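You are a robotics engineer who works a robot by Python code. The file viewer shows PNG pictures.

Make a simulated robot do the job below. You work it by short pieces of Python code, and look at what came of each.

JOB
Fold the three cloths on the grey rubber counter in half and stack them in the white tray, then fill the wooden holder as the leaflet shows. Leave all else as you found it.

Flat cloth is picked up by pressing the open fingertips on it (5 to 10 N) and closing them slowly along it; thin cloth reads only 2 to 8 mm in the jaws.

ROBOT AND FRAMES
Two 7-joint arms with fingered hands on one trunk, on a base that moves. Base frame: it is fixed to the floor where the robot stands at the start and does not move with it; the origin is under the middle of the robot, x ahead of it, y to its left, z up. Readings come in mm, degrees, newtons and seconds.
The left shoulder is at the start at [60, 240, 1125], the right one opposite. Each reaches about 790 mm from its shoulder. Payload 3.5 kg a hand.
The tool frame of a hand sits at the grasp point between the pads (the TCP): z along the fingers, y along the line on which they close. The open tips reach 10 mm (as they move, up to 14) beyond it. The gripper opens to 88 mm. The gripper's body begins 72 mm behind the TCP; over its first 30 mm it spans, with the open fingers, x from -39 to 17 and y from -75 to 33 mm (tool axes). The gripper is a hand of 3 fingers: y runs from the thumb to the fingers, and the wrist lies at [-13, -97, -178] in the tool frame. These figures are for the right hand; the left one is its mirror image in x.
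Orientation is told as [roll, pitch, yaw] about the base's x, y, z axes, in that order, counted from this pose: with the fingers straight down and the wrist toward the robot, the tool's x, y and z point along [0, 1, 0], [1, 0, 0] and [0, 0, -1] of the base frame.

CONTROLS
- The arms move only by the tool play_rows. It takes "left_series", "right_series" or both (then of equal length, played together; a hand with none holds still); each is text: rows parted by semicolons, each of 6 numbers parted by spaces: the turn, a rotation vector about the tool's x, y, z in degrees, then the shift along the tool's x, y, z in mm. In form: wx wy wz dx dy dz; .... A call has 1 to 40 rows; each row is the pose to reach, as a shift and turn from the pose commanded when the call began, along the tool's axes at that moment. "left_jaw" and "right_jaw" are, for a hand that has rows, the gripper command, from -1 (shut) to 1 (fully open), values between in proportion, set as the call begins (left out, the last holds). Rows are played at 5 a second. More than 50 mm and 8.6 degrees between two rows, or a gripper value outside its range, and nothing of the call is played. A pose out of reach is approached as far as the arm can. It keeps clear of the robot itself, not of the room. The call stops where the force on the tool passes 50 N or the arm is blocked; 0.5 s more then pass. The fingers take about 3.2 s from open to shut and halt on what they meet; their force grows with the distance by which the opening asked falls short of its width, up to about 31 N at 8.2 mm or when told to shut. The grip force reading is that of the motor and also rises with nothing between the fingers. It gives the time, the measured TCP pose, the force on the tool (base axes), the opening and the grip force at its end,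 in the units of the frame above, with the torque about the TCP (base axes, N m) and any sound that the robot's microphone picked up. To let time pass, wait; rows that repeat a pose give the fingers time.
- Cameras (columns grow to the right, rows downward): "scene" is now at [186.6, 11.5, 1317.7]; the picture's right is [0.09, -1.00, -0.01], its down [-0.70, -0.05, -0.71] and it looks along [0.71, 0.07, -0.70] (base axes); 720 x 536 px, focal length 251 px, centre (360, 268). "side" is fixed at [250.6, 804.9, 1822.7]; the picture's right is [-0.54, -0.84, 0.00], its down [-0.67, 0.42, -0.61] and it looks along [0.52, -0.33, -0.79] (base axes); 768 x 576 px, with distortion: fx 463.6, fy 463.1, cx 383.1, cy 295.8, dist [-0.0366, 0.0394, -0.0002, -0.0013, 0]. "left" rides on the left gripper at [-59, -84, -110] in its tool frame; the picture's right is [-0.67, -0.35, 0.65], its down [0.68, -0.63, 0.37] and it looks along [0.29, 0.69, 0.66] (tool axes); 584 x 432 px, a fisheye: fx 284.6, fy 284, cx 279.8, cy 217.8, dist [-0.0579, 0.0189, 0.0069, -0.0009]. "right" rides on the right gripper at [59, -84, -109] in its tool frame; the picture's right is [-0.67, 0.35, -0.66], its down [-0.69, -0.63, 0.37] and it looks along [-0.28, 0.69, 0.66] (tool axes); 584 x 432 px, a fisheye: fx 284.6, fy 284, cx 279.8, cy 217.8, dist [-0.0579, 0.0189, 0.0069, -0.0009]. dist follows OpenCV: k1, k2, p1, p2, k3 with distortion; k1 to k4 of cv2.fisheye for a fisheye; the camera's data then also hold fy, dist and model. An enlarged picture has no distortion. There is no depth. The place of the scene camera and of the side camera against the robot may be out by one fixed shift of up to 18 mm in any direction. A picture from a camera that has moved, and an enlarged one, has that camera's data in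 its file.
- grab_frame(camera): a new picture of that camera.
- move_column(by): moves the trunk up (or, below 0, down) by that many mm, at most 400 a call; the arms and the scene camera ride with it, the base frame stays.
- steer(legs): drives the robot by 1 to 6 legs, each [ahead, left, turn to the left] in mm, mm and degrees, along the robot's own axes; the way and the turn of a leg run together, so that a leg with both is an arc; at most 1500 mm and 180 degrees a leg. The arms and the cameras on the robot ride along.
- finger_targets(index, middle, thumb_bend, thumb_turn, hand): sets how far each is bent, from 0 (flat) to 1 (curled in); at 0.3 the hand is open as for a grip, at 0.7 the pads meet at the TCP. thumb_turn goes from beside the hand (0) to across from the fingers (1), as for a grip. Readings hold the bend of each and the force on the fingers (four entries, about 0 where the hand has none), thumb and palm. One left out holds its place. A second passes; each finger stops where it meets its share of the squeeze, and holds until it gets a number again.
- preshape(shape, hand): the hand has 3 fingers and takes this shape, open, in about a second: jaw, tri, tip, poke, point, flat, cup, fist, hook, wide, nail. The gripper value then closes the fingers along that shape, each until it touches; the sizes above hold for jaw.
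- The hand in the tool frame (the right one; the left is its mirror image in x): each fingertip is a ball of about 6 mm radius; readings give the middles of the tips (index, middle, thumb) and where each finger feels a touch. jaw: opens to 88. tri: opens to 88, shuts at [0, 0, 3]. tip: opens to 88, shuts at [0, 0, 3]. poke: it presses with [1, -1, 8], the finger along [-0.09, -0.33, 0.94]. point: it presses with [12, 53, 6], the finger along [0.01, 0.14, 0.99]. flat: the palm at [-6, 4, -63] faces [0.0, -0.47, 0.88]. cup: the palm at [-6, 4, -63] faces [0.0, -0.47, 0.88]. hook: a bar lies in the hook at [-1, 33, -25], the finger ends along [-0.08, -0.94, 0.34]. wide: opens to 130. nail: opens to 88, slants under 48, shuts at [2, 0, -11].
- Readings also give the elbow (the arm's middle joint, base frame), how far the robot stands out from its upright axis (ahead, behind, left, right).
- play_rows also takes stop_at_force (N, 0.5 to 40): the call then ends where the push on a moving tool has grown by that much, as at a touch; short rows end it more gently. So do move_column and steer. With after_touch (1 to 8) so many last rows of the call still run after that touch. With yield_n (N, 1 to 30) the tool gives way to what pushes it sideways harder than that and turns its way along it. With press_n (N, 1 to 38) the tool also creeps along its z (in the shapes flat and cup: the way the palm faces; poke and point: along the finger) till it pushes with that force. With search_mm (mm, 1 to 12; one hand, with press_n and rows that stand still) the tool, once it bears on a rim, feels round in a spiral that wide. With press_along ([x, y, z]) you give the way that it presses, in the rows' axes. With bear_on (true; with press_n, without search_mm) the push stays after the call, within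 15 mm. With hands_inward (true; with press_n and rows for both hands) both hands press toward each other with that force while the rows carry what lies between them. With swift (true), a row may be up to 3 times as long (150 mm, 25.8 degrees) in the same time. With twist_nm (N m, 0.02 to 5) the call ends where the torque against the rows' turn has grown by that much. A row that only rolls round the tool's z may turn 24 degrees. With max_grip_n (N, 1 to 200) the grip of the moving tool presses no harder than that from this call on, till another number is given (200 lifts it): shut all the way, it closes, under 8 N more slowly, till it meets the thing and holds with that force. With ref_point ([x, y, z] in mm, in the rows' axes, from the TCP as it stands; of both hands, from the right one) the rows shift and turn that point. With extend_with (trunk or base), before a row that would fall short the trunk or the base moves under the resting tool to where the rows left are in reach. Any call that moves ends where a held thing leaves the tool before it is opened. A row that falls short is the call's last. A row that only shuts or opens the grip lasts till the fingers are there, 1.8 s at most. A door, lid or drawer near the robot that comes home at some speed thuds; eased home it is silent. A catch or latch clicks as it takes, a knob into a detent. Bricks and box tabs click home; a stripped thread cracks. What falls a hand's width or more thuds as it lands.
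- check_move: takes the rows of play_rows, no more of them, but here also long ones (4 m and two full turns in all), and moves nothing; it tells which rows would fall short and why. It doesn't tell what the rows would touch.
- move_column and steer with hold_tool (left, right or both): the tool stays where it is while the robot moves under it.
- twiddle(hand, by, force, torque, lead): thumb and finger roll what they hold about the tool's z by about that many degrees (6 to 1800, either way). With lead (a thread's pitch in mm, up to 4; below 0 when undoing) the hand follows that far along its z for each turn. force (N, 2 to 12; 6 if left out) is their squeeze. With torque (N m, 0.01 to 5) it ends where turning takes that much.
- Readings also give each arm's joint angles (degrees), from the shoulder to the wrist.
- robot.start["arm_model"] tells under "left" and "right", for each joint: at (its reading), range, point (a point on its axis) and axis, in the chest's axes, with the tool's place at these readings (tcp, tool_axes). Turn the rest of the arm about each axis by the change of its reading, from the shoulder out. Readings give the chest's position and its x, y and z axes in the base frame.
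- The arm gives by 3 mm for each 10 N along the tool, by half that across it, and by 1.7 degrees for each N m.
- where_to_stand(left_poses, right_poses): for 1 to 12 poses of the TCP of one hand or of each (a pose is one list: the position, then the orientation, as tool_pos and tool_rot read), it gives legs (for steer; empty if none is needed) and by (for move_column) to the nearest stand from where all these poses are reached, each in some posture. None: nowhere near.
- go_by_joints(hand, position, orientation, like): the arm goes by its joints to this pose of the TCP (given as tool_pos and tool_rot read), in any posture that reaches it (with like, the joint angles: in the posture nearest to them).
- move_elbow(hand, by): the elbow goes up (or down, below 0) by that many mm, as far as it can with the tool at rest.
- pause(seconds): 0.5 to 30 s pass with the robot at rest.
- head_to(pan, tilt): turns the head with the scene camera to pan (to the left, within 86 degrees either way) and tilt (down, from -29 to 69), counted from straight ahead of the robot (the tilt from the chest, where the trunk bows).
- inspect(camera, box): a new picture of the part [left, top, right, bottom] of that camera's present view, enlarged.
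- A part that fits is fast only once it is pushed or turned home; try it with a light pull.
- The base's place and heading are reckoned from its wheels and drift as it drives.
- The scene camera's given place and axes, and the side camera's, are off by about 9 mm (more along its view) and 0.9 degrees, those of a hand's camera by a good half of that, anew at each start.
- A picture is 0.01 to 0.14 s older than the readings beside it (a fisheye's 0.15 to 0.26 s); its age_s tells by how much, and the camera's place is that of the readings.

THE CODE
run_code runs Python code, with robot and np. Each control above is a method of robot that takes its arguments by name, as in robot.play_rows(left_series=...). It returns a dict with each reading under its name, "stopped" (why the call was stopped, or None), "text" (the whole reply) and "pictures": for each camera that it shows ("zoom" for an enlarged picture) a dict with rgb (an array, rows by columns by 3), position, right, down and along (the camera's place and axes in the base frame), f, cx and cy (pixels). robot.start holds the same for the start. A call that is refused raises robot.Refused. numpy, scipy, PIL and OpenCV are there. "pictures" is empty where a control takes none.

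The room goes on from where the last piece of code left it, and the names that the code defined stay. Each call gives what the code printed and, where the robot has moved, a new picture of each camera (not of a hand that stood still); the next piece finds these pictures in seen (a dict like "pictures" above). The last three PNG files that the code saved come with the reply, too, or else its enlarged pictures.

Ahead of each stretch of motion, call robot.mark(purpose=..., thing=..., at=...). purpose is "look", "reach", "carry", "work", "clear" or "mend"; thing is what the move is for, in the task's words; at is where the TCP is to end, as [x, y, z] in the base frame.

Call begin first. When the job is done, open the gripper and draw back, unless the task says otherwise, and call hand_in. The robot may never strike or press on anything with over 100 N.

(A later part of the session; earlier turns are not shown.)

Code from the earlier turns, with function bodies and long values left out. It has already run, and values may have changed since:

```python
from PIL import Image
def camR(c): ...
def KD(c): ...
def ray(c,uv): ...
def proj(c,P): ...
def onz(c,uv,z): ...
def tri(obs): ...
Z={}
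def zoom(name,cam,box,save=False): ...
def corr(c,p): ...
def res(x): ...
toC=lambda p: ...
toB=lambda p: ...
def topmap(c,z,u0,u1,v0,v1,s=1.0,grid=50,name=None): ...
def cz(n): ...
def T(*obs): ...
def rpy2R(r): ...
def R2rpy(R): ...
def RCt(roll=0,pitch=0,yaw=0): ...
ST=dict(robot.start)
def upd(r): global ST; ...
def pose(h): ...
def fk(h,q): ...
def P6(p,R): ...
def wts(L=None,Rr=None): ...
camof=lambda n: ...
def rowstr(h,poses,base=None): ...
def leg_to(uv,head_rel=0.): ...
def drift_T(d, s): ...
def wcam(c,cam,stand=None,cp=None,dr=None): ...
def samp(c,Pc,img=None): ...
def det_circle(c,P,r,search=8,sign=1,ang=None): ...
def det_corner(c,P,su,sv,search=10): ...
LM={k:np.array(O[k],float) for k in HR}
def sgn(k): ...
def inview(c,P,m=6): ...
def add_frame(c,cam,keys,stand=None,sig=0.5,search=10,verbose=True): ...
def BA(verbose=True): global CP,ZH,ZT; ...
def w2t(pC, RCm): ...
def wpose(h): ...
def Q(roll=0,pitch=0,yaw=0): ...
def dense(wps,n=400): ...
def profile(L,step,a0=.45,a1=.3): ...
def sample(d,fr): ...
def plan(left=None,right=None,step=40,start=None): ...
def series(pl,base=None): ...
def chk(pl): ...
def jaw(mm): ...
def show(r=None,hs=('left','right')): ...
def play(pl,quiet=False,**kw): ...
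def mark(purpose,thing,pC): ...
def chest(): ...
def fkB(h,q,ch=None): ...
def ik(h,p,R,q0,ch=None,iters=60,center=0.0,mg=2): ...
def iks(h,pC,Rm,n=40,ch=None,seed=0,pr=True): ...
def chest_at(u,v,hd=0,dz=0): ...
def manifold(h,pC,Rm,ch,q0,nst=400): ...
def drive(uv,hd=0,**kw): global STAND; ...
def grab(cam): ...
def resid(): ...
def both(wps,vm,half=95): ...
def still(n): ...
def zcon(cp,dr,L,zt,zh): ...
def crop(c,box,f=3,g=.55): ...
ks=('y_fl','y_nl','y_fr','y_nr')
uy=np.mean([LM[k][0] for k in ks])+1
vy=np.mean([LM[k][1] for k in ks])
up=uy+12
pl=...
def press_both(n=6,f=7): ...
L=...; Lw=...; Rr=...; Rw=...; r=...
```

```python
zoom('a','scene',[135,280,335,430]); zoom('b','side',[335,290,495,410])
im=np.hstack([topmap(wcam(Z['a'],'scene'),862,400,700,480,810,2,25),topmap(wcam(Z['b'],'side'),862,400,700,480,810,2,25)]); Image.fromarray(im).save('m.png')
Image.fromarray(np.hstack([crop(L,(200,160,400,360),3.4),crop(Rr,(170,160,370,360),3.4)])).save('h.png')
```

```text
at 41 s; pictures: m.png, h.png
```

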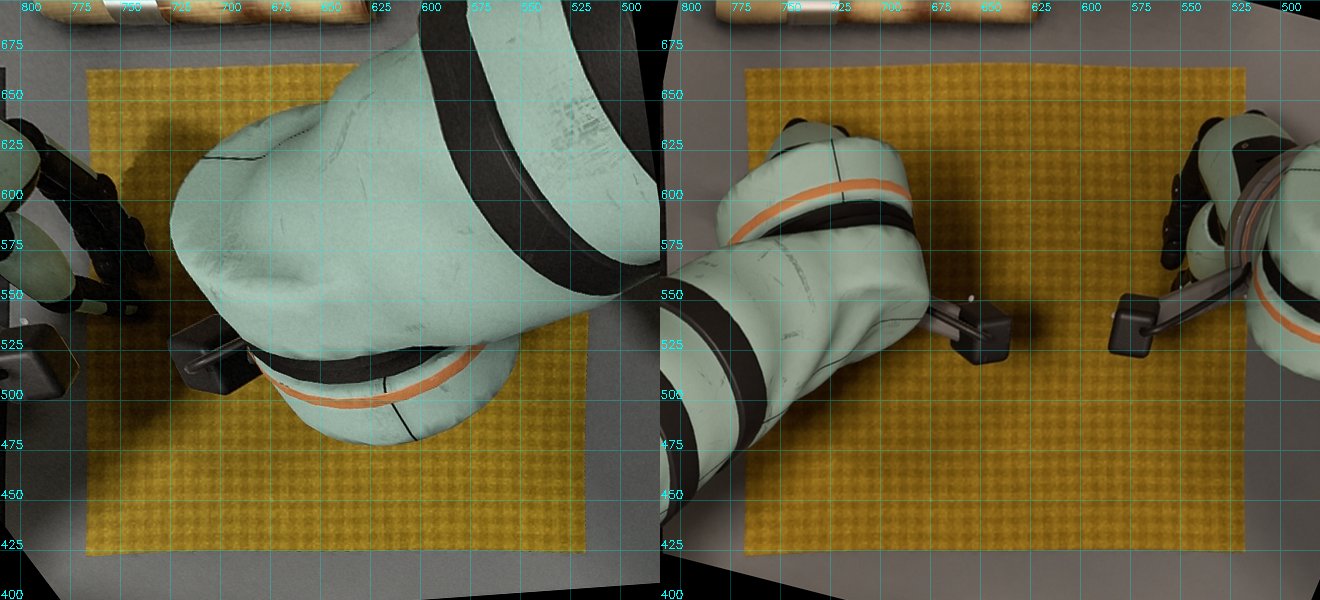

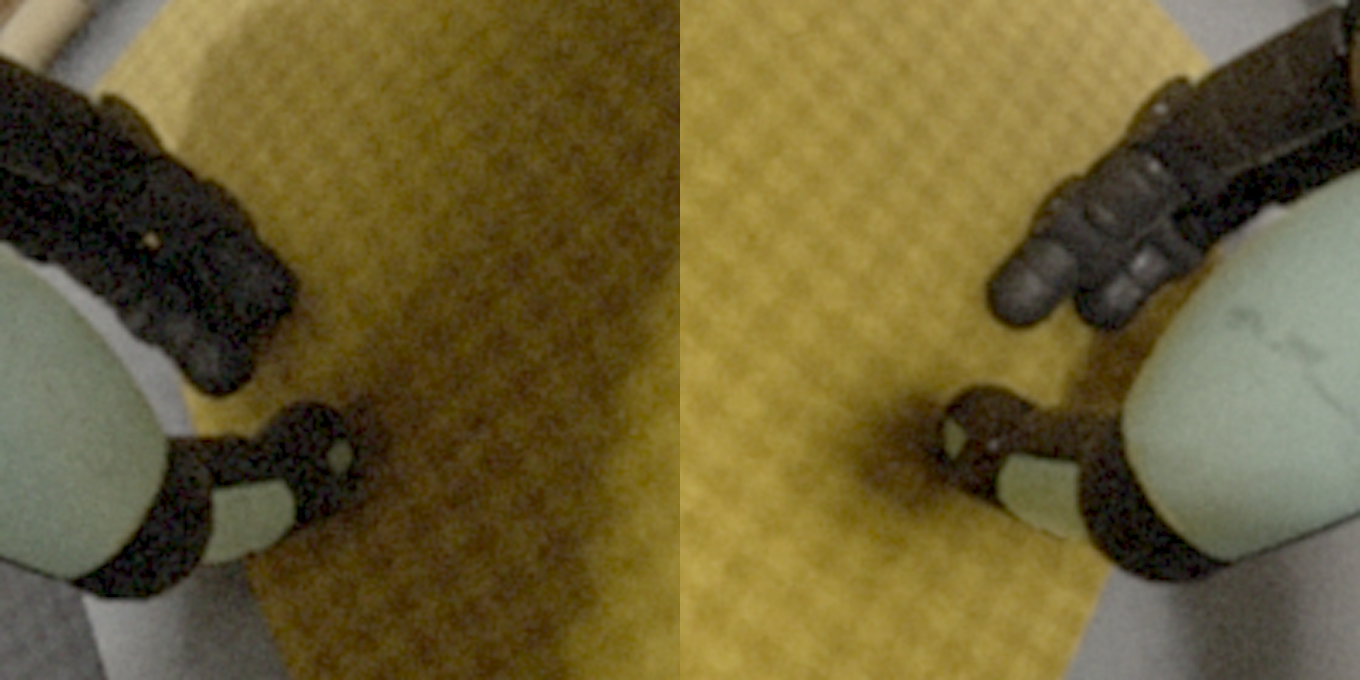

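```python
up=556.
mark('mend','yellow cloth',(up,vy,870))
pl={'left':[(np.array([up,vy+95,876.]),Q(0,0.5,0))]*7,'right':[(np.array([up,vy-95,876.]),Q(0,0.5,0))]*7}
r=play(pl,left_jaw=jaw(54),right_jaw=jaw(54),max_grip_n=200)
r=press_both(5)
if min(ST['left_wrist_force'][2],ST['right_wrist_force'][2])<4: r=press_both(3)
def pinch_look(v0,v1):
    global L,Rr,Lw,Rw
    L=grab('left');Rr=grab('right'); Lw=wcam(L,'left');Rw=wcam(Rr,'right')
    im=np.hstack([topmap(c,862,400,700,v0,v1,2,25) for c in (Lw,Rw)]); Image.fromarray(np.clip((im/255.)**.6*255,0,255).astype(np.uint8)).save('m.png')
if min(ST['left_wrist_force'][2],ST['right_wrist_force'][2])>4:
    mark('work','yellow cloth',(up,vy,870))
    r=upd(robot.play_rows(left_series=still(6),right_series=still(6),press_n=7,left_jaw=-1,right_jaw=-1)); show(r)
    pinch_look(480,810)
```

```text
stopped: None ["left joints allow a turn about the tool's z of: [20.0, -60.0]", "right joints allow a turn about the tool's z of: [0.0, -70.0]"]
left C [555.7 738.  876.8] rpy [-0.1  0.6 -0.1] F [ 0.8  1.7 -0.7] w 52.1 g 0.0 elb [ 245.  914. 1146.] q [22.7, 95.6, -30.0, 127.5, 66.5, -57.4, 74.6]
    tips [[-5.6, 32.2, 3.2], [8.6, 33.0, 2.5], [0.1, -32.7, 2.8]] ff [0.0, 0.0, 0.1, 0.1, 0.0, 0.0]
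right C [555.2 548.3 874.6] rpy [0.1 0.6 0. ] F [ 2.6 -1.2 -2.7] w 53.7 g 0.0 elb [ 466.  283. 1198.] q [117.9, 2.1, -102.8, 83.7, -133.9, 81.7, -87.8]
    tips [[5.0, 32.8, 2.7], [-9.3, 33.1, 2.7], [-0.5, -33.5, 3.7]] ff [0.0, 0.1, 0.1, 0.0, 0.0, 0.1]
base [123.7 381.3] -0.2 chest [ 144.  380. 1131.] t 42.4
stopped: None ["left joints allow a turn about the tool's z of: [20.0, -60.0]", "right joints allow a turn about the tool's z of: [0.0, -70.0]"]
left C [556.  737.3 870.1] rpy [ 0.   0.  -0.1] F [0.8 1.3 8.2] w 52.7 g 0.1 elb [ 245.  914. 1138.] q [22.1, 94.0, -30.4, 126.9, 64.2, -57.1, 74.9]
    tips [[-5.6, 32.2, 3.2], [8.6, 33.0, 2.5], [-0.1, -32.8, 1.6]] ff [0.0, 0.1, 0.0, 0.0, 0.1, 0.0]
right C [555.4 548.  870. ] rpy [0.1 0.1 0.1] F [ 2.9 -0.6  8. ] w 53.7 g 0.0 elb [ 466.  285. 1194.] q [117.3, 1.5, -103.5, 83.0, -134.6, 81.3, -87.2]
    tips [[5.0, 32.8, 2.7], [-9.3, 33.1, 2.7], [-0.5, -33.5, 3.7]] ff [0.1, 0.0, 0.0, 0.0, 0.1, 0.0]
base [123.7 381.3] -0.2 chest [ 141.  379. 1131.] t 43.9
stopped: None ["left joints allow a turn about the tool's z of: [20.0, -60.0]", "right joints allow a turn about the tool's z of: [0.0, -70.0]"]
left C [554.9 736.2 870. ] rpy [-0.2  0.3 -0.2] F [-1.7  1.3  6.8] w 5.4 g 31.3 elb [ 245.  914. 1138.] q [22.1, 94.1, -30.5, 126.9, 64.7, -57.0, 74.6]
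    tips [[-6.3, 15.0, 2.3], [7.9, -2.4, -0.9], [-4.2, 6.9, -2.3]] ff [0.1, 0.0, 0.0, 0.0, 0.0, 0.1]
right C [555.2 548.  870.4] rpy [0.2 0.2 0. ] F [ 1.4 -3.   9.3] w 9.7 g 31.3 elb [ 466.  285. 1194.] q [117.3, 1.5, -103.4, 82.8, -134.4, 81.2, -87.3]
    tips [[3.7, 13.1, 3.8], [-8.5, 10.2, 1.9], [3.2, 2.7, -2.8]] ff [0.2, 0.0, 0.0, 0.0, 0.1, 0.0]
base [123.7 381.3] -0.2 chest [ 141.  378. 1131.] t 48.2
at 48 s; pictures: scene, right, left, side, m.png
```

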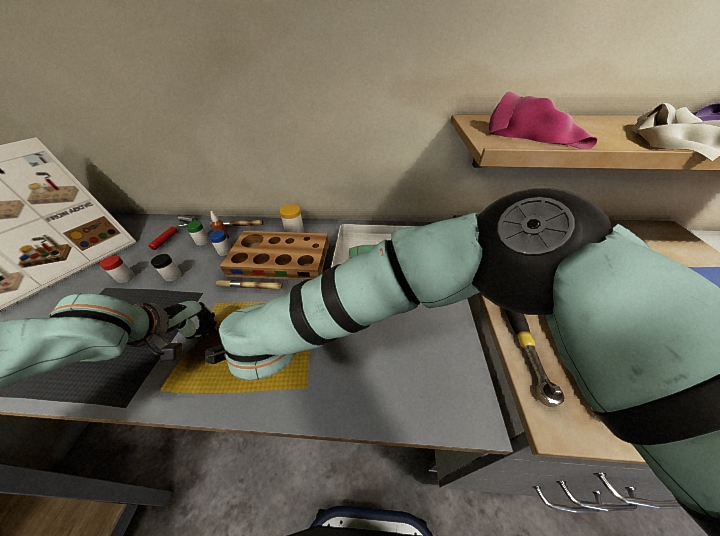

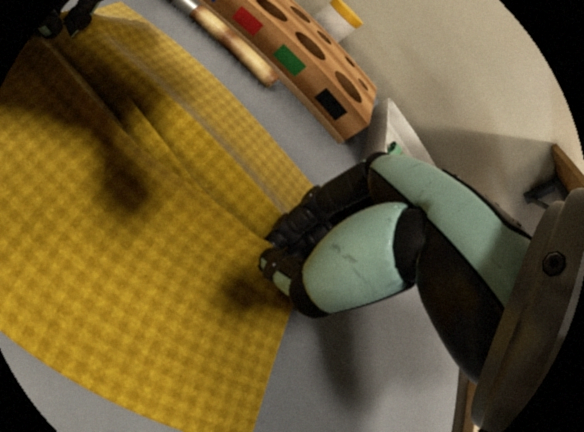

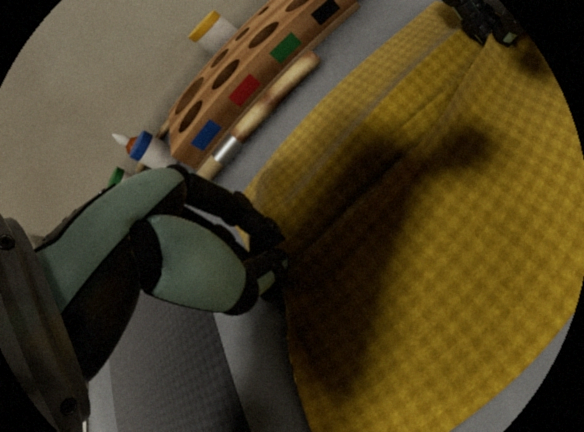

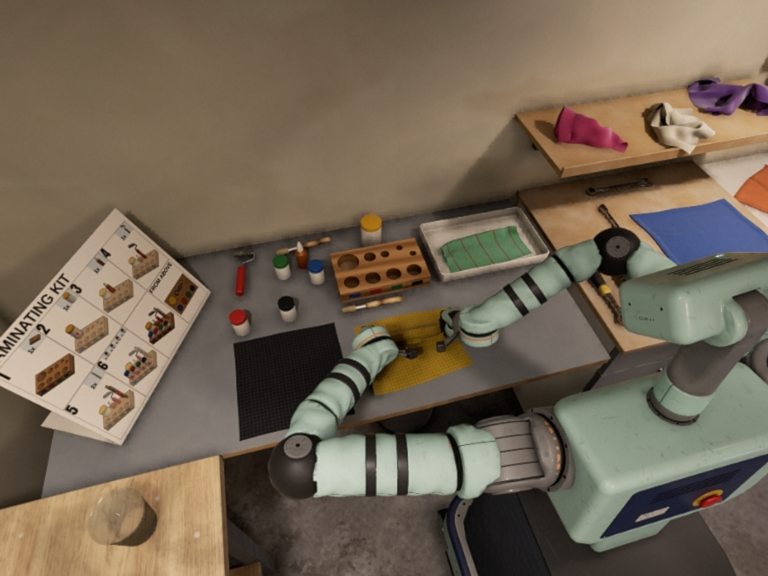

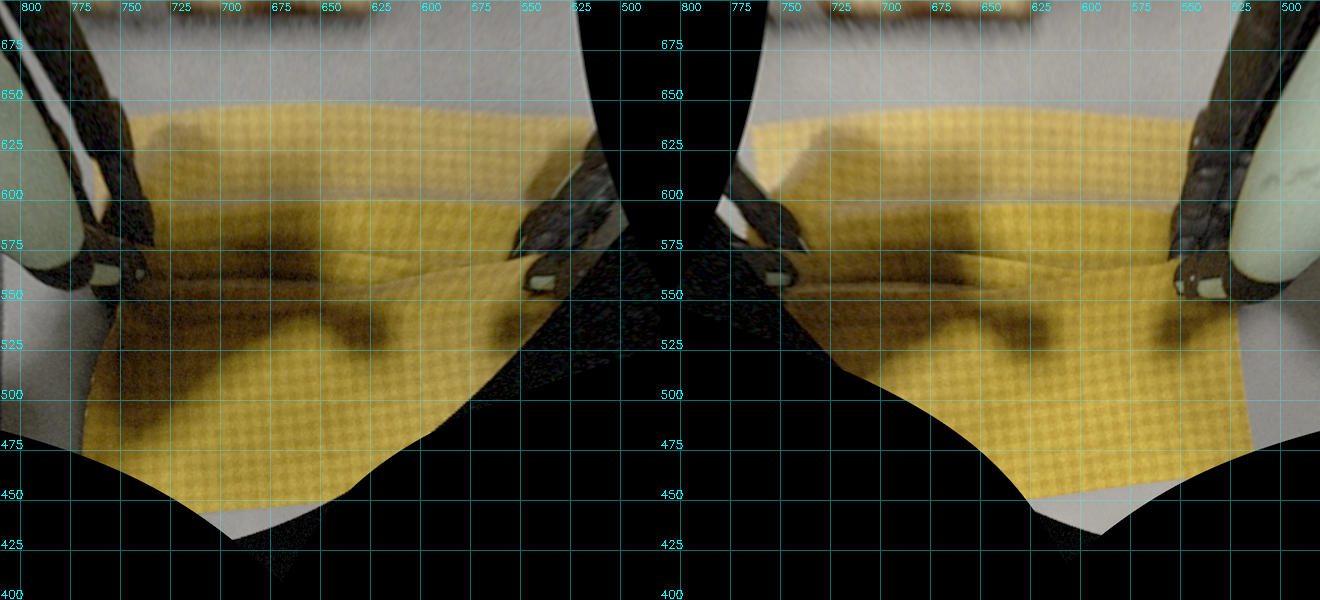

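```python
vy=642.
mark('work','yellow cloth',(up+5,vy-20,1010))
pl=plan(left=[((up,vy+95,905),Q()),((up+2,vy+90,985),Q()),((up+5,vy+75,1012),Q())],right=[((up,vy-95,905),Q()),((up+2,vy-100,985),Q()),((up+5,vy-115,1012),Q())],step=22)
r=chk(pl)
if 'every row' in r['text']:
    r=play(pl)
    zoom('a','scene',[135,260,335,410]); zoom('b','side',[335,280,495,400])
```

```text
CHECK 9 rows: every row is in reach
stopped: None ["left joints allow a turn about the tool's z of: [100.0, -60.0]", "right joints allow a turn about the tool's z of: [10.0, -70.0]"]
left C [ 562.4  718.5 1008.9] rpy [-0.1  0.6 -0.1] F [ 0.9  1.8 -1.3] w 3.0 g 30.8 elb [ 242.  904. 1208.] q [37.1, 104.9, -21.3, 129.1, 96.6, -70.3, 71.1]
    tips [[-6.3, 15.0, 2.3], [7.4, -6.6, -2.9], [-5.3, 7.1, -3.0]] ff [0.1, 0.0, 0.0, 0.0, 0.1, 0.0]
right C [ 561.8  527.5 1007.9] rpy [-0.4  0.6  0. ] F [ 1.5 -0.4 -2.2] w 8.6 g 30.9 elb [ 452.  244. 1288.] q [130.9, 14.6, -95.7, 90.2, -122.1, 86.7, -99.5]
    tips [[5.1, 13.3, 3.4], [-9.4, 9.6, 2.5], [3.2, 2.7, -2.8]] ff [0.0, 0.0, 0.0, 0.0, 0.0, 0.0]
base [123.7 381.3] -0.2 chest [ 144.  380. 1131.] t 50.6
at 51 s; pictures: scene, right, left, side, 120_zoom.png, 121_zoom.png
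```

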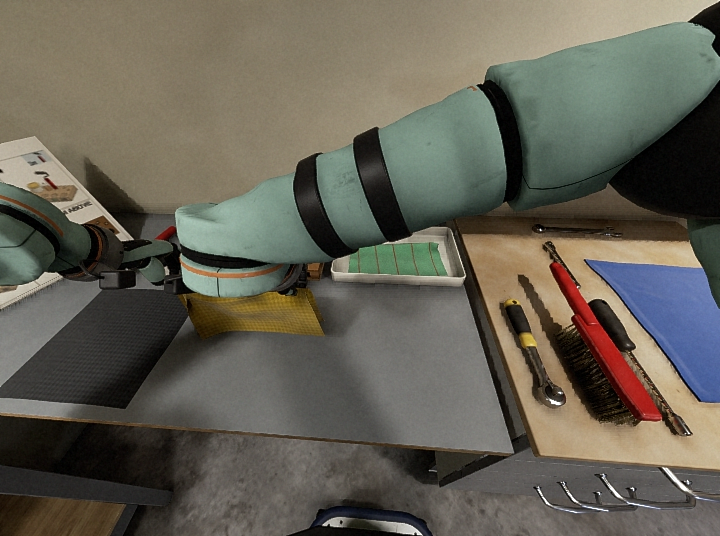

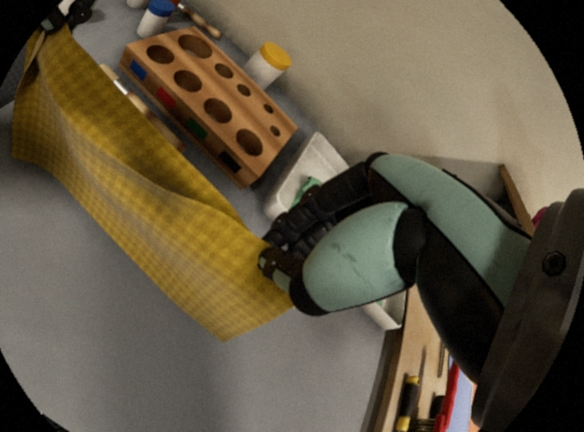

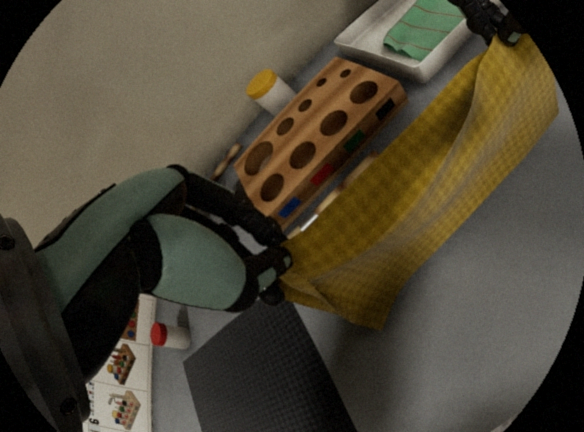

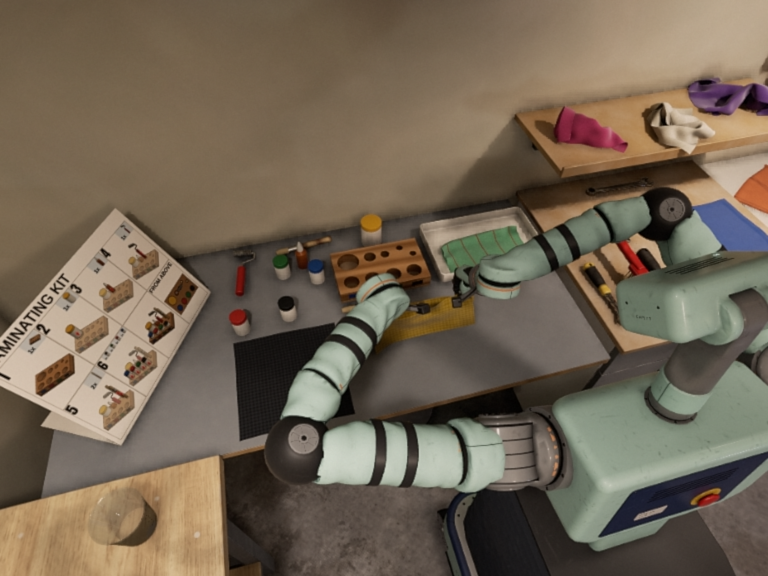

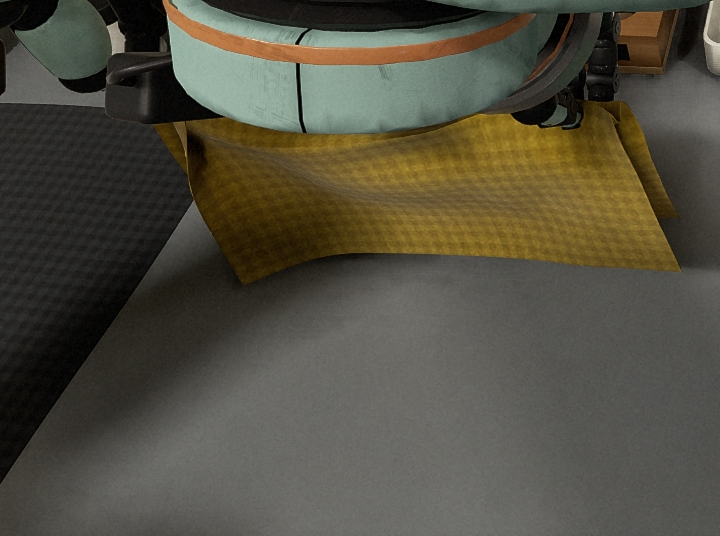

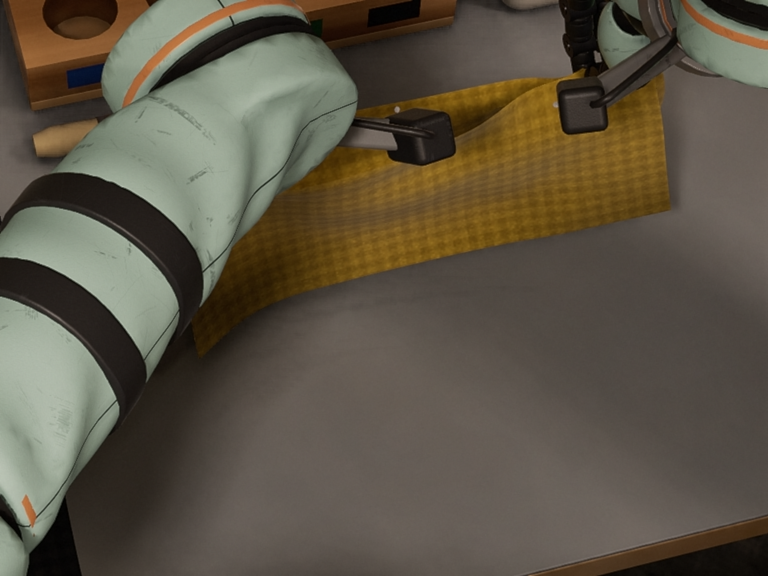

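```python
L=grab('left');Rr=grab('right'); Lw=wcam(L,'left');Rw=wcam(Rr,'right'); A=wcam(Z['a'],'scene'); B=wcam(Z['b'],'side')
for nm,ob in [('near-left',[(Lw,(381,330)),(Rw,(13,158)),(A,(246,284)),(B,(200,357))]),('near-right',[(Lw,(558,113)),(Rw,(225,341)),(A,(682,271)),(B,(669,210))])]:
    P,e=tri(ob); print(nm,toC(P).round(0),e)
for z in (880,900,920,940): print('far-right',z,toC(onz(A,(678,218),z)).round(0))
Image.fromarray(np.hstack([crop(L,(250,20,584,350),2.3,.5),crop(Rr,(0,20,320,350),2.3,.6)])).save('h.png')
```

```text
near-left [538. 730. 880.] [2.6, 2.5, 0.5, 1.0]
near-right [543. 488. 913.] [1.6, 1.7, 0.4, 0.7]
far-right 880 [596. 503. 880.]
far-right 900 [583. 498. 900.]
far-right 920 [570. 494. 920.]
far-right 940 [557. 489. 940.]
at 54 s; pictures: h.png
```

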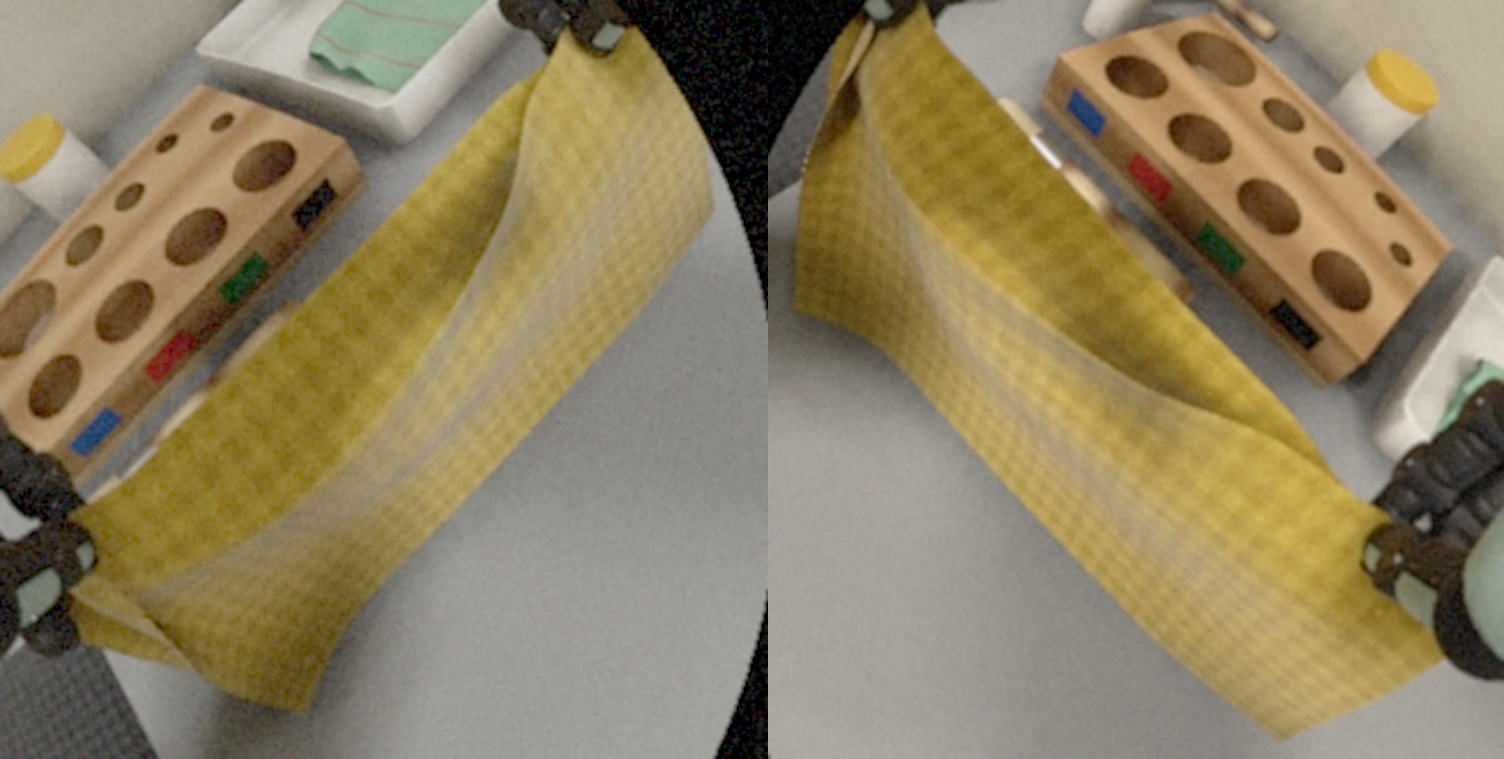

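```python
pl=plan(left=[((590,560,1030),Q(0,-8,0)),((660,455,1040),Q(0,-22,0)),((760,447,1042),Q(0,-38,0)),((850,447,1036),Q(0,-45,0)),((897,447,1022),Q(0,-45,0))],
        right=[((590,372,1012),Q(0,-8,0)),((660,267,1014),Q(0,-22,0)),((760,259,1014),Q(0,-38,0)),((850,259,1008),Q(0,-45,0)),((897,259,994),Q(0,-45,0))],step=30)
print([round(float(np.linalg.norm(a[0]-b[0]))) for a,b in zip(pl['left'],pl['right'])])
r=chk(pl)
if 'every row' in r['text']:
    mark('carry','yellow cloth',(897,353,1008))
    r=play(pl)
    zoom('sd_a','side',[420,175,560,280]); zoom('sc_a','scene',[325,190,475,300])
```

```text
[191, 191, 191, 191, 191, 191, 191, 191, 191, 191, 190, 190, 190, 190, 190, 190, 190, 190, 190, 190]
CHECK 20 rows: right hand would fall short: row 12, 13, 14, 15, 16, 17, 18, 19, 20 (row 12: joint 3, 5 at its end (1 is at the shoulder); short by 19.0 mm and 4.0 degrees; another posture of the arm reaches the last pose; with extend_with the robot looks for a place from which the rows are in reach)
at 54 s; pictures: scene, side
```

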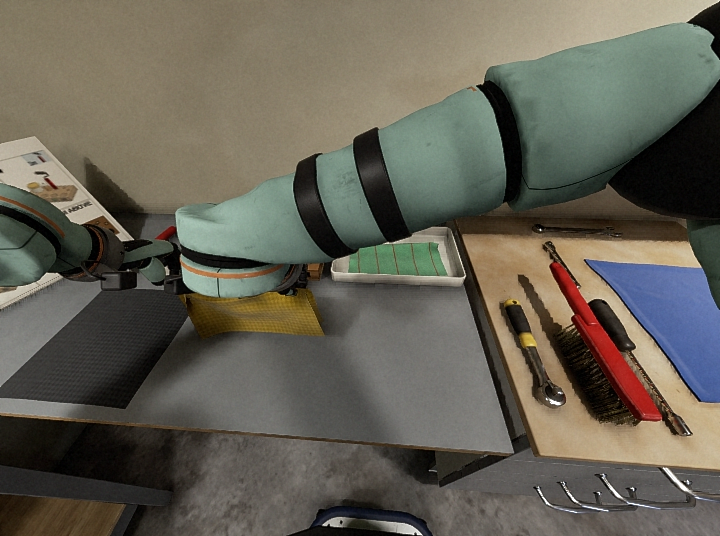

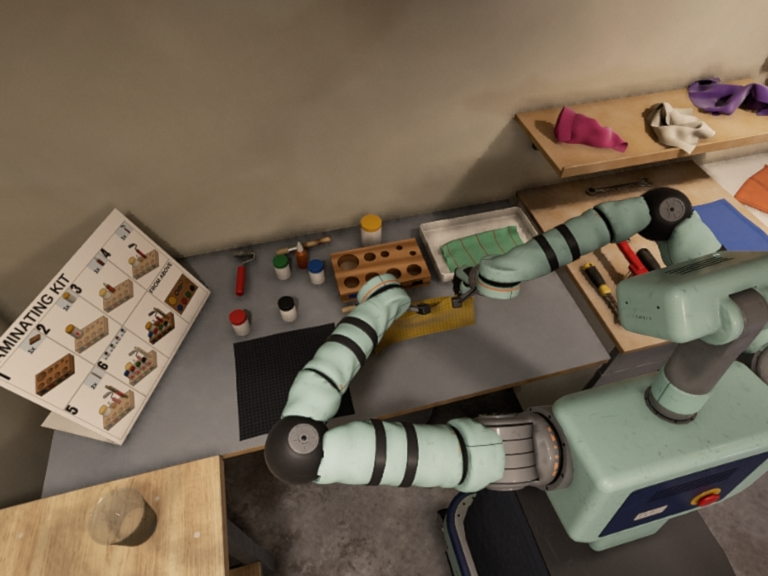

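```python
def shelf_gap(ps):
    out=[]
    for p,R in ps:
        m=[]
        for loc in ([-13,-97,-178],[-13,-64,-134],[-10,0,-95]):
            x=p+R@np.array(loc); d=np.array([max(735-x[0],0),max(x[1]-236,0),max(1149-x[2],0)]); m.append(np.linalg.norm(d))
        out.append(min(m))
    return round(min(out))
for sched in [(-5,-12,-25,-34,-38),(-5,-12,-22,-30,-33),(-3,-10,-20,-26,-28)]:
    a=sched
    pl=plan(left=[((590,560,1030),Q(0,a[0],0)),((660,455,1040),Q(0,a[1],0)),((760,447,1042),Q(0,a[2],0)),((845,447,1034),Q(0,a[3],0)),((893,447,1020),Q(0,a[4],0))],
        right=[((590,372,1012),Q(0,a[0],0)),((660,267,1012),Q(0,a[1],0)),((760,259,1010),Q(0,a[2],0)),((845,259,1003),Q(0,a[3],0)),((893,259,990),Q(0,a[4],0))],step=30)
    print(a,shelf_gap(pl['right'])); r=chk(pl)
```

```text
(-5, -12, -25, -34, -38) 57
CHECK 20 rows: right hand would fall short: row 17, 19, 20 (row 17: joint 3, 5 at its end (1 is at the shoulder); short by 10.0 mm and 1.0 degrees; another posture of the arm reaches the last pose; with extend_with the robot looks for a place from which the rows are in reach)
(-5, -12, -22, -30, -33) 54
CHECK 20 rows: every row is in reach
(-3, -10, -20, -26, -28) 48
CHECK 20 rows: every row is in reach
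at 54 s; pictures: scene, side
```

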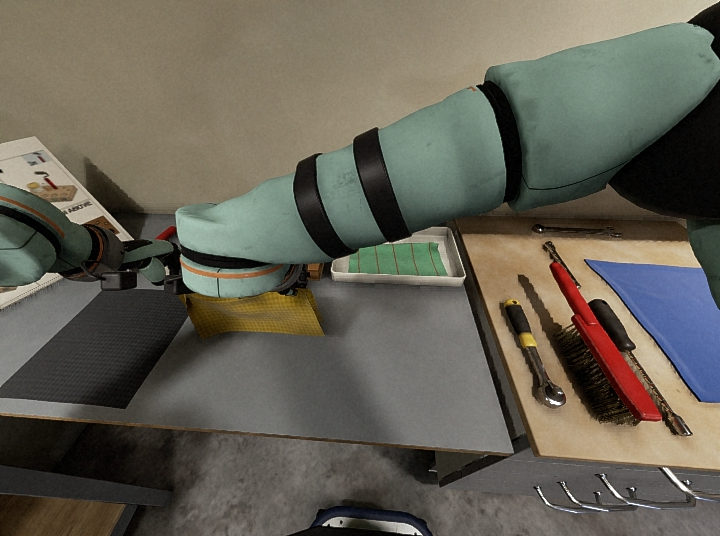

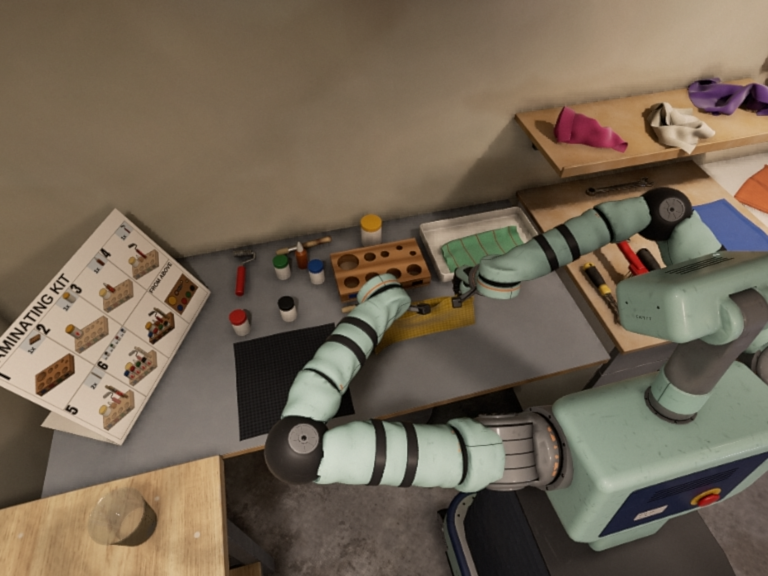

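```python
a=(-5,-13,-24,-31,-33)
pl=plan(left=[((590,562,1028),Q(0,a[0],0)),((660,459,1038),Q(0,a[1],0)),((760,450,1038),Q(0,a[2],0)),((845,450,1029),Q(0,a[3],0)),((893,449,1014),Q(0,a[4],0))],
        right=[((590,373,1008),Q(0,a[0],0)),((660,271,1008),Q(0,a[1],0)),((760,262,1005),Q(0,a[2],0)),((845,262,996),Q(0,a[3],0)),((893,261,982),Q(0,a[4],0))],step=28)
print(shelf_gap(pl['right'])); r=chk(pl)
if 'every row' in r['text']:
    mark('carry','yellow cloth',(893,355,1000))
    r=play(pl)
    zoom('sd_a','side',[420,175,560,280]); zoom('sc_a','scene',[325,190,475,300])
```

```text
61
CHECK 21 rows: every row is in reach
stopped: None ["left joints allow a turn about the tool's z of: [30.0, -50.0]", "right joints allow a turn about the tool's z of: [50.0, -70.0]"]
left C [ 893.5  449.7 1013.8] rpy [  0.6 -33.2   0. ] F [1.5 0.2 0.4] w 3.0 g 31.0 elb [ 501.  651. 1098.] q [86.3, 29.5, -60.7, 61.6, 32.8, -61.6, 84.4]
    tips [[-6.3, 15.0, 2.3], [7.4, -6.6, -2.9], [-4.5, 7.8, -3.5]] ff [0.0, 0.0, 0.0, 0.0, 0.0, 0.1]
right C [893.1 261.5 981.8] rpy [ -0.  -33.3   0. ] F [-0.1 -0.8 -2.1] w 8.4 g 30.2 elb [ 496.  100. 1200.] q [108.7, 35.8, -115.7, 65.5, -163.1, 43.2, -80.8]
    tips [[5.1, 13.3, 3.4], [-9.4, 9.6, 2.5], [3.2, 2.7, -2.8]] ff [0.0, 0.0, 0.0, 0.0, 0.0, 0.0]
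base [123.7 381.3] -0.2 chest [ 146.  378. 1130.] t 59.8
at 60 s; pictures: scene, right, left, side, 133_zoom.png, 134_zoom.png
```

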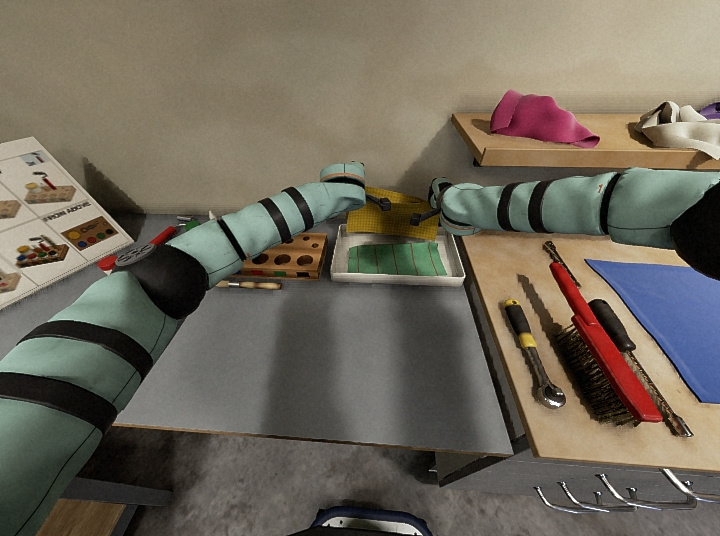

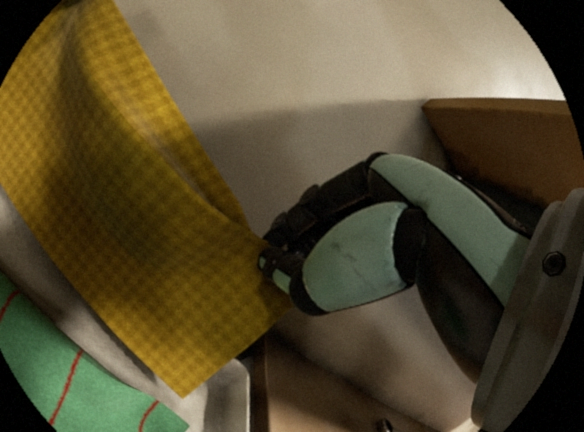

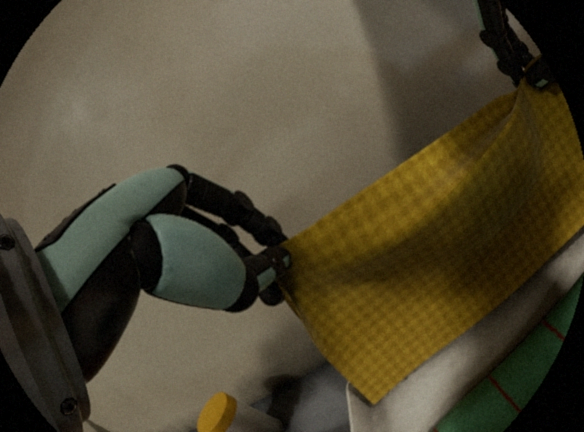

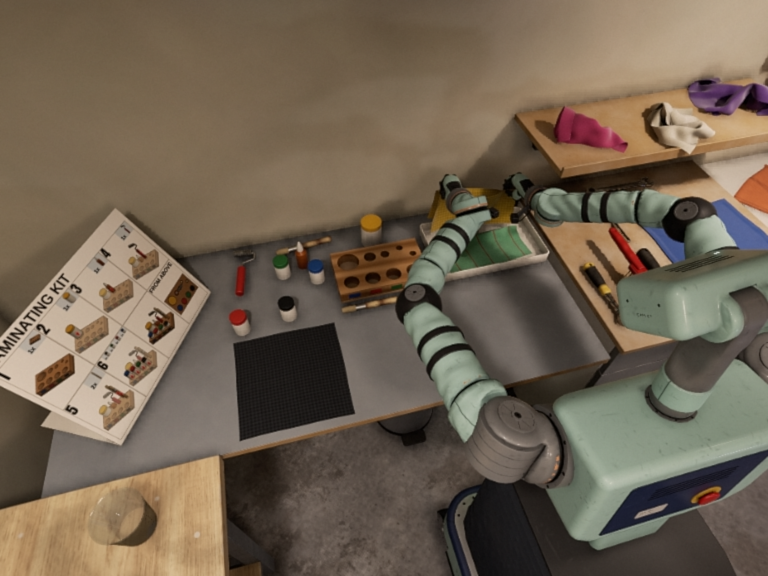

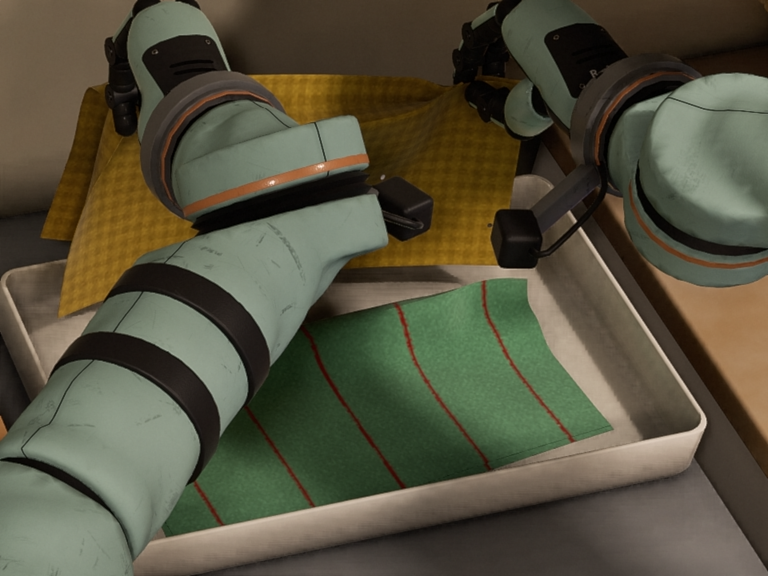

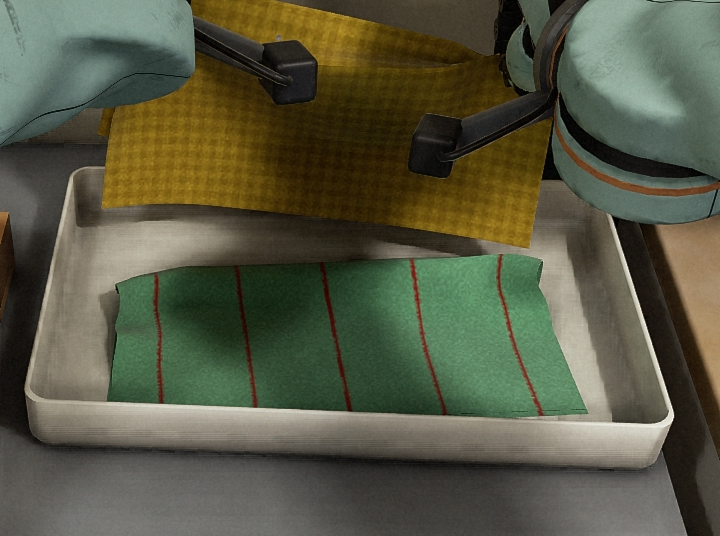

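```python
L=grab('left');Rr=grab('right'); Lw=wcam(L,'left');Rw=wcam(Rr,'right'); A=wcam(Z['sc_a'],'scene'); B=wcam(Z['sd_a'],'side')
for nm,ob in [('near-left',[(Lw,(374,405)),(A,(102,209)),(B,(59,318))]),('near-right',[(Rw,(184,396)),(A,(531,248))]),('far-left',[(A,(97,136)),(B,(41,238))]),('crest-left',[(B,(87,89)),(Lw,(277,285))])]:
    P,e=tri(ob); print(nm,toC(P).round(0),e)
```

```text
near-left [877. 487. 895.] [3.0, 1.2, 2.4]
near-right [862. 242. 889.] [1.4, 1.4]
far-left [908. 491. 925.] [0.4, 0.4]
crest-left [ 918.  471. 1005.] [5.3, 5.3]
at 60 s; pictures: none, as the robot has not moved
```

```python
def rows_of(hL,hR): return {'left':[(np.array(p,float),Q(0,a,0)) for p,a in hL],'right':[(np.array(p,float),Q(0,a,0)) for p,a in hR]}
hL=[((899,447,1003),-33),((904,445,991),-33),((900,444,985),-33),((886,444,981),-32),((870,444,976),-31),((857,444,970),-30),((853,444,963),-29),((853,444,957),-28)]
hR=[((899,258,975),-33),((904,256,967),-33),((900,255,962),-33),((886,254,959),-32),((870,254,956),-31),((858,254,953),-30),((853,254,951),-29),((850,254,949),-28)]
pl=rows_of(hL,hR); print(shelf_gap(pl['right'])); r=chk(pl)
if 'every row' in r['text']:
    mark('work','yellow cloth',(852,349,953))
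    r=play(pl)
    zoom('sd_a','side',[420,175,560,280]); zoom('sc_a','scene',[325,190,475,300])
```

```text
79
CHECK 8 rows: every row is in reach
stopped: None ["left joints allow a turn about the tool's z of: [40.0, -70.0]", "right joints allow a turn about the tool's z of: [80.0, 0.0]"]
left C [853.3 444.1 957.2] rpy [ -0.1 -27.9  -0.1] F [ 0.5 -0.3  0.2] w 2.4 g 31.6 elb [ 490.  670. 1065.] q [79.4, 30.9, -59.6, 71.6, 34.1, -68.7, 88.2]
    tips [[-5.9, 15.5, 4.5], [7.4, -6.6, -2.9], [-4.5, 7.8, -3.5]] ff [0.0, 0.0, 0.1, 0.0, 0.0, 0.0]
right C [849.7 254.  949.8] rpy [  0.3 -28.   -0.3] F [ 2.4  0.9 -1.2] w 8.4 g 31.5 elb [ 490.  103. 1232.] q [115.6, 36.4, -128.9, 77.6, -162.0, 43.9, -68.1]
    tips [[5.1, 13.3, 3.4], [-9.4, 9.6, 2.5], [3.2, 2.7, -2.8]] ff [0.1, 0.0, 0.0, 0.0, 0.0, 0.0]
base [123.7 381.3] -0.2 chest [ 146.  377. 1130.] t 62.1
at 62 s; pictures: scene, right, left, side, 140_zoom.png, 141_zoom.png
```

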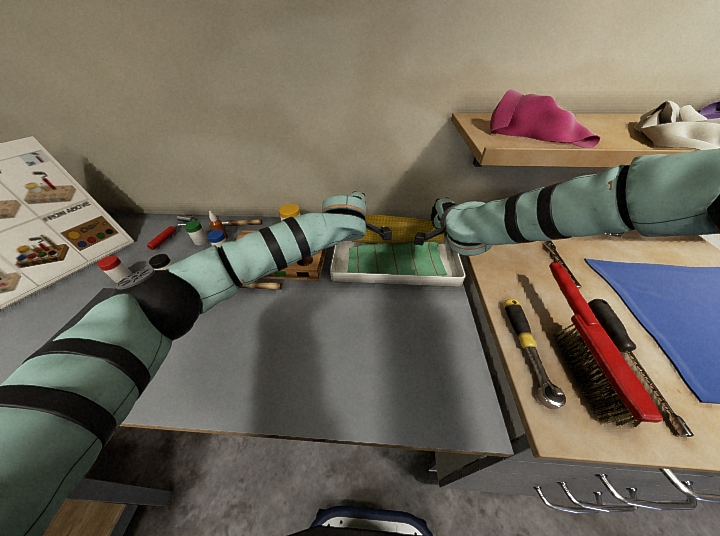

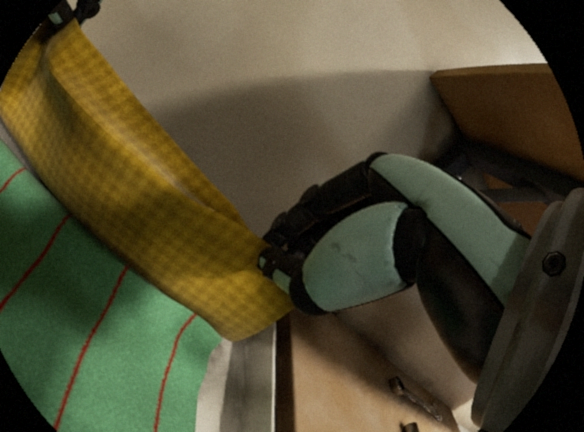

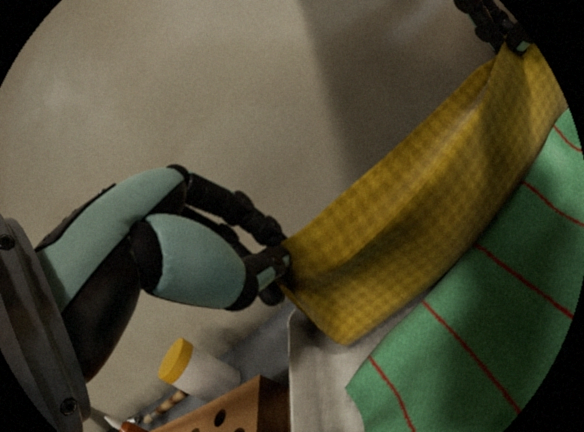

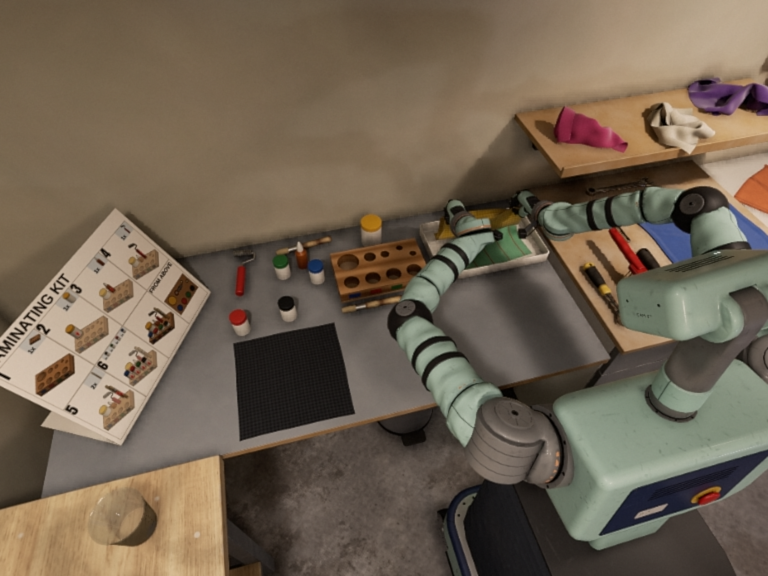

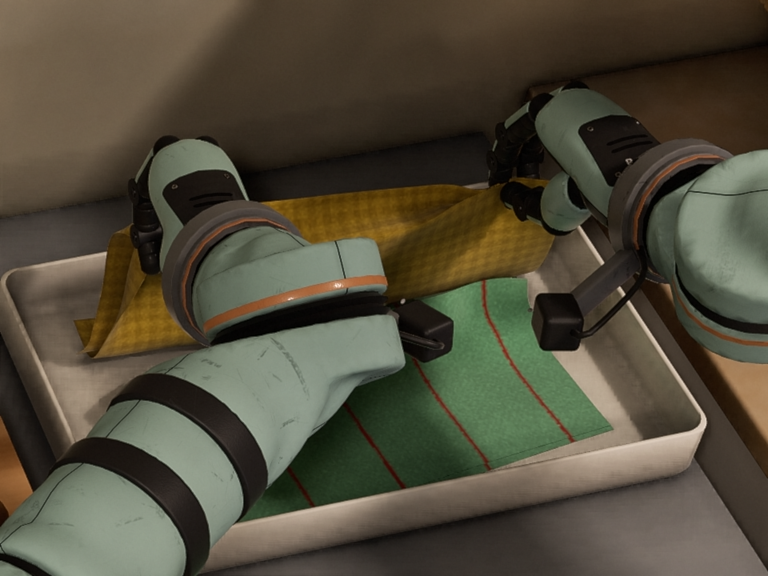

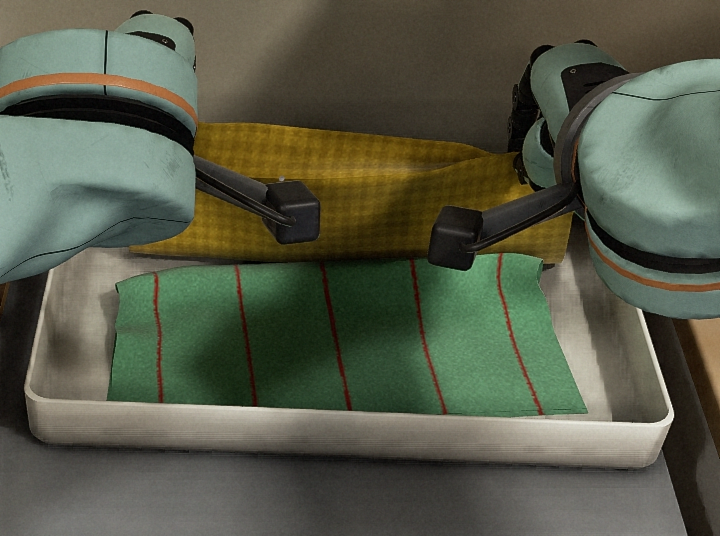

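```python
B=wcam(Z['sd_a'],'side')
for z in (866,872): print(z,toC(onz(B,(75,321),z)).round(0),toC(onz(B,(86,351),z)).round(0))
zoom('c','side',[422,210,462,250])
```

```text
866 [903. 469. 866.] [880. 470. 866.]
872 [897. 471. 872.] [874. 472. 872.]
at 62 s; pictures: 143_zoom.png
```

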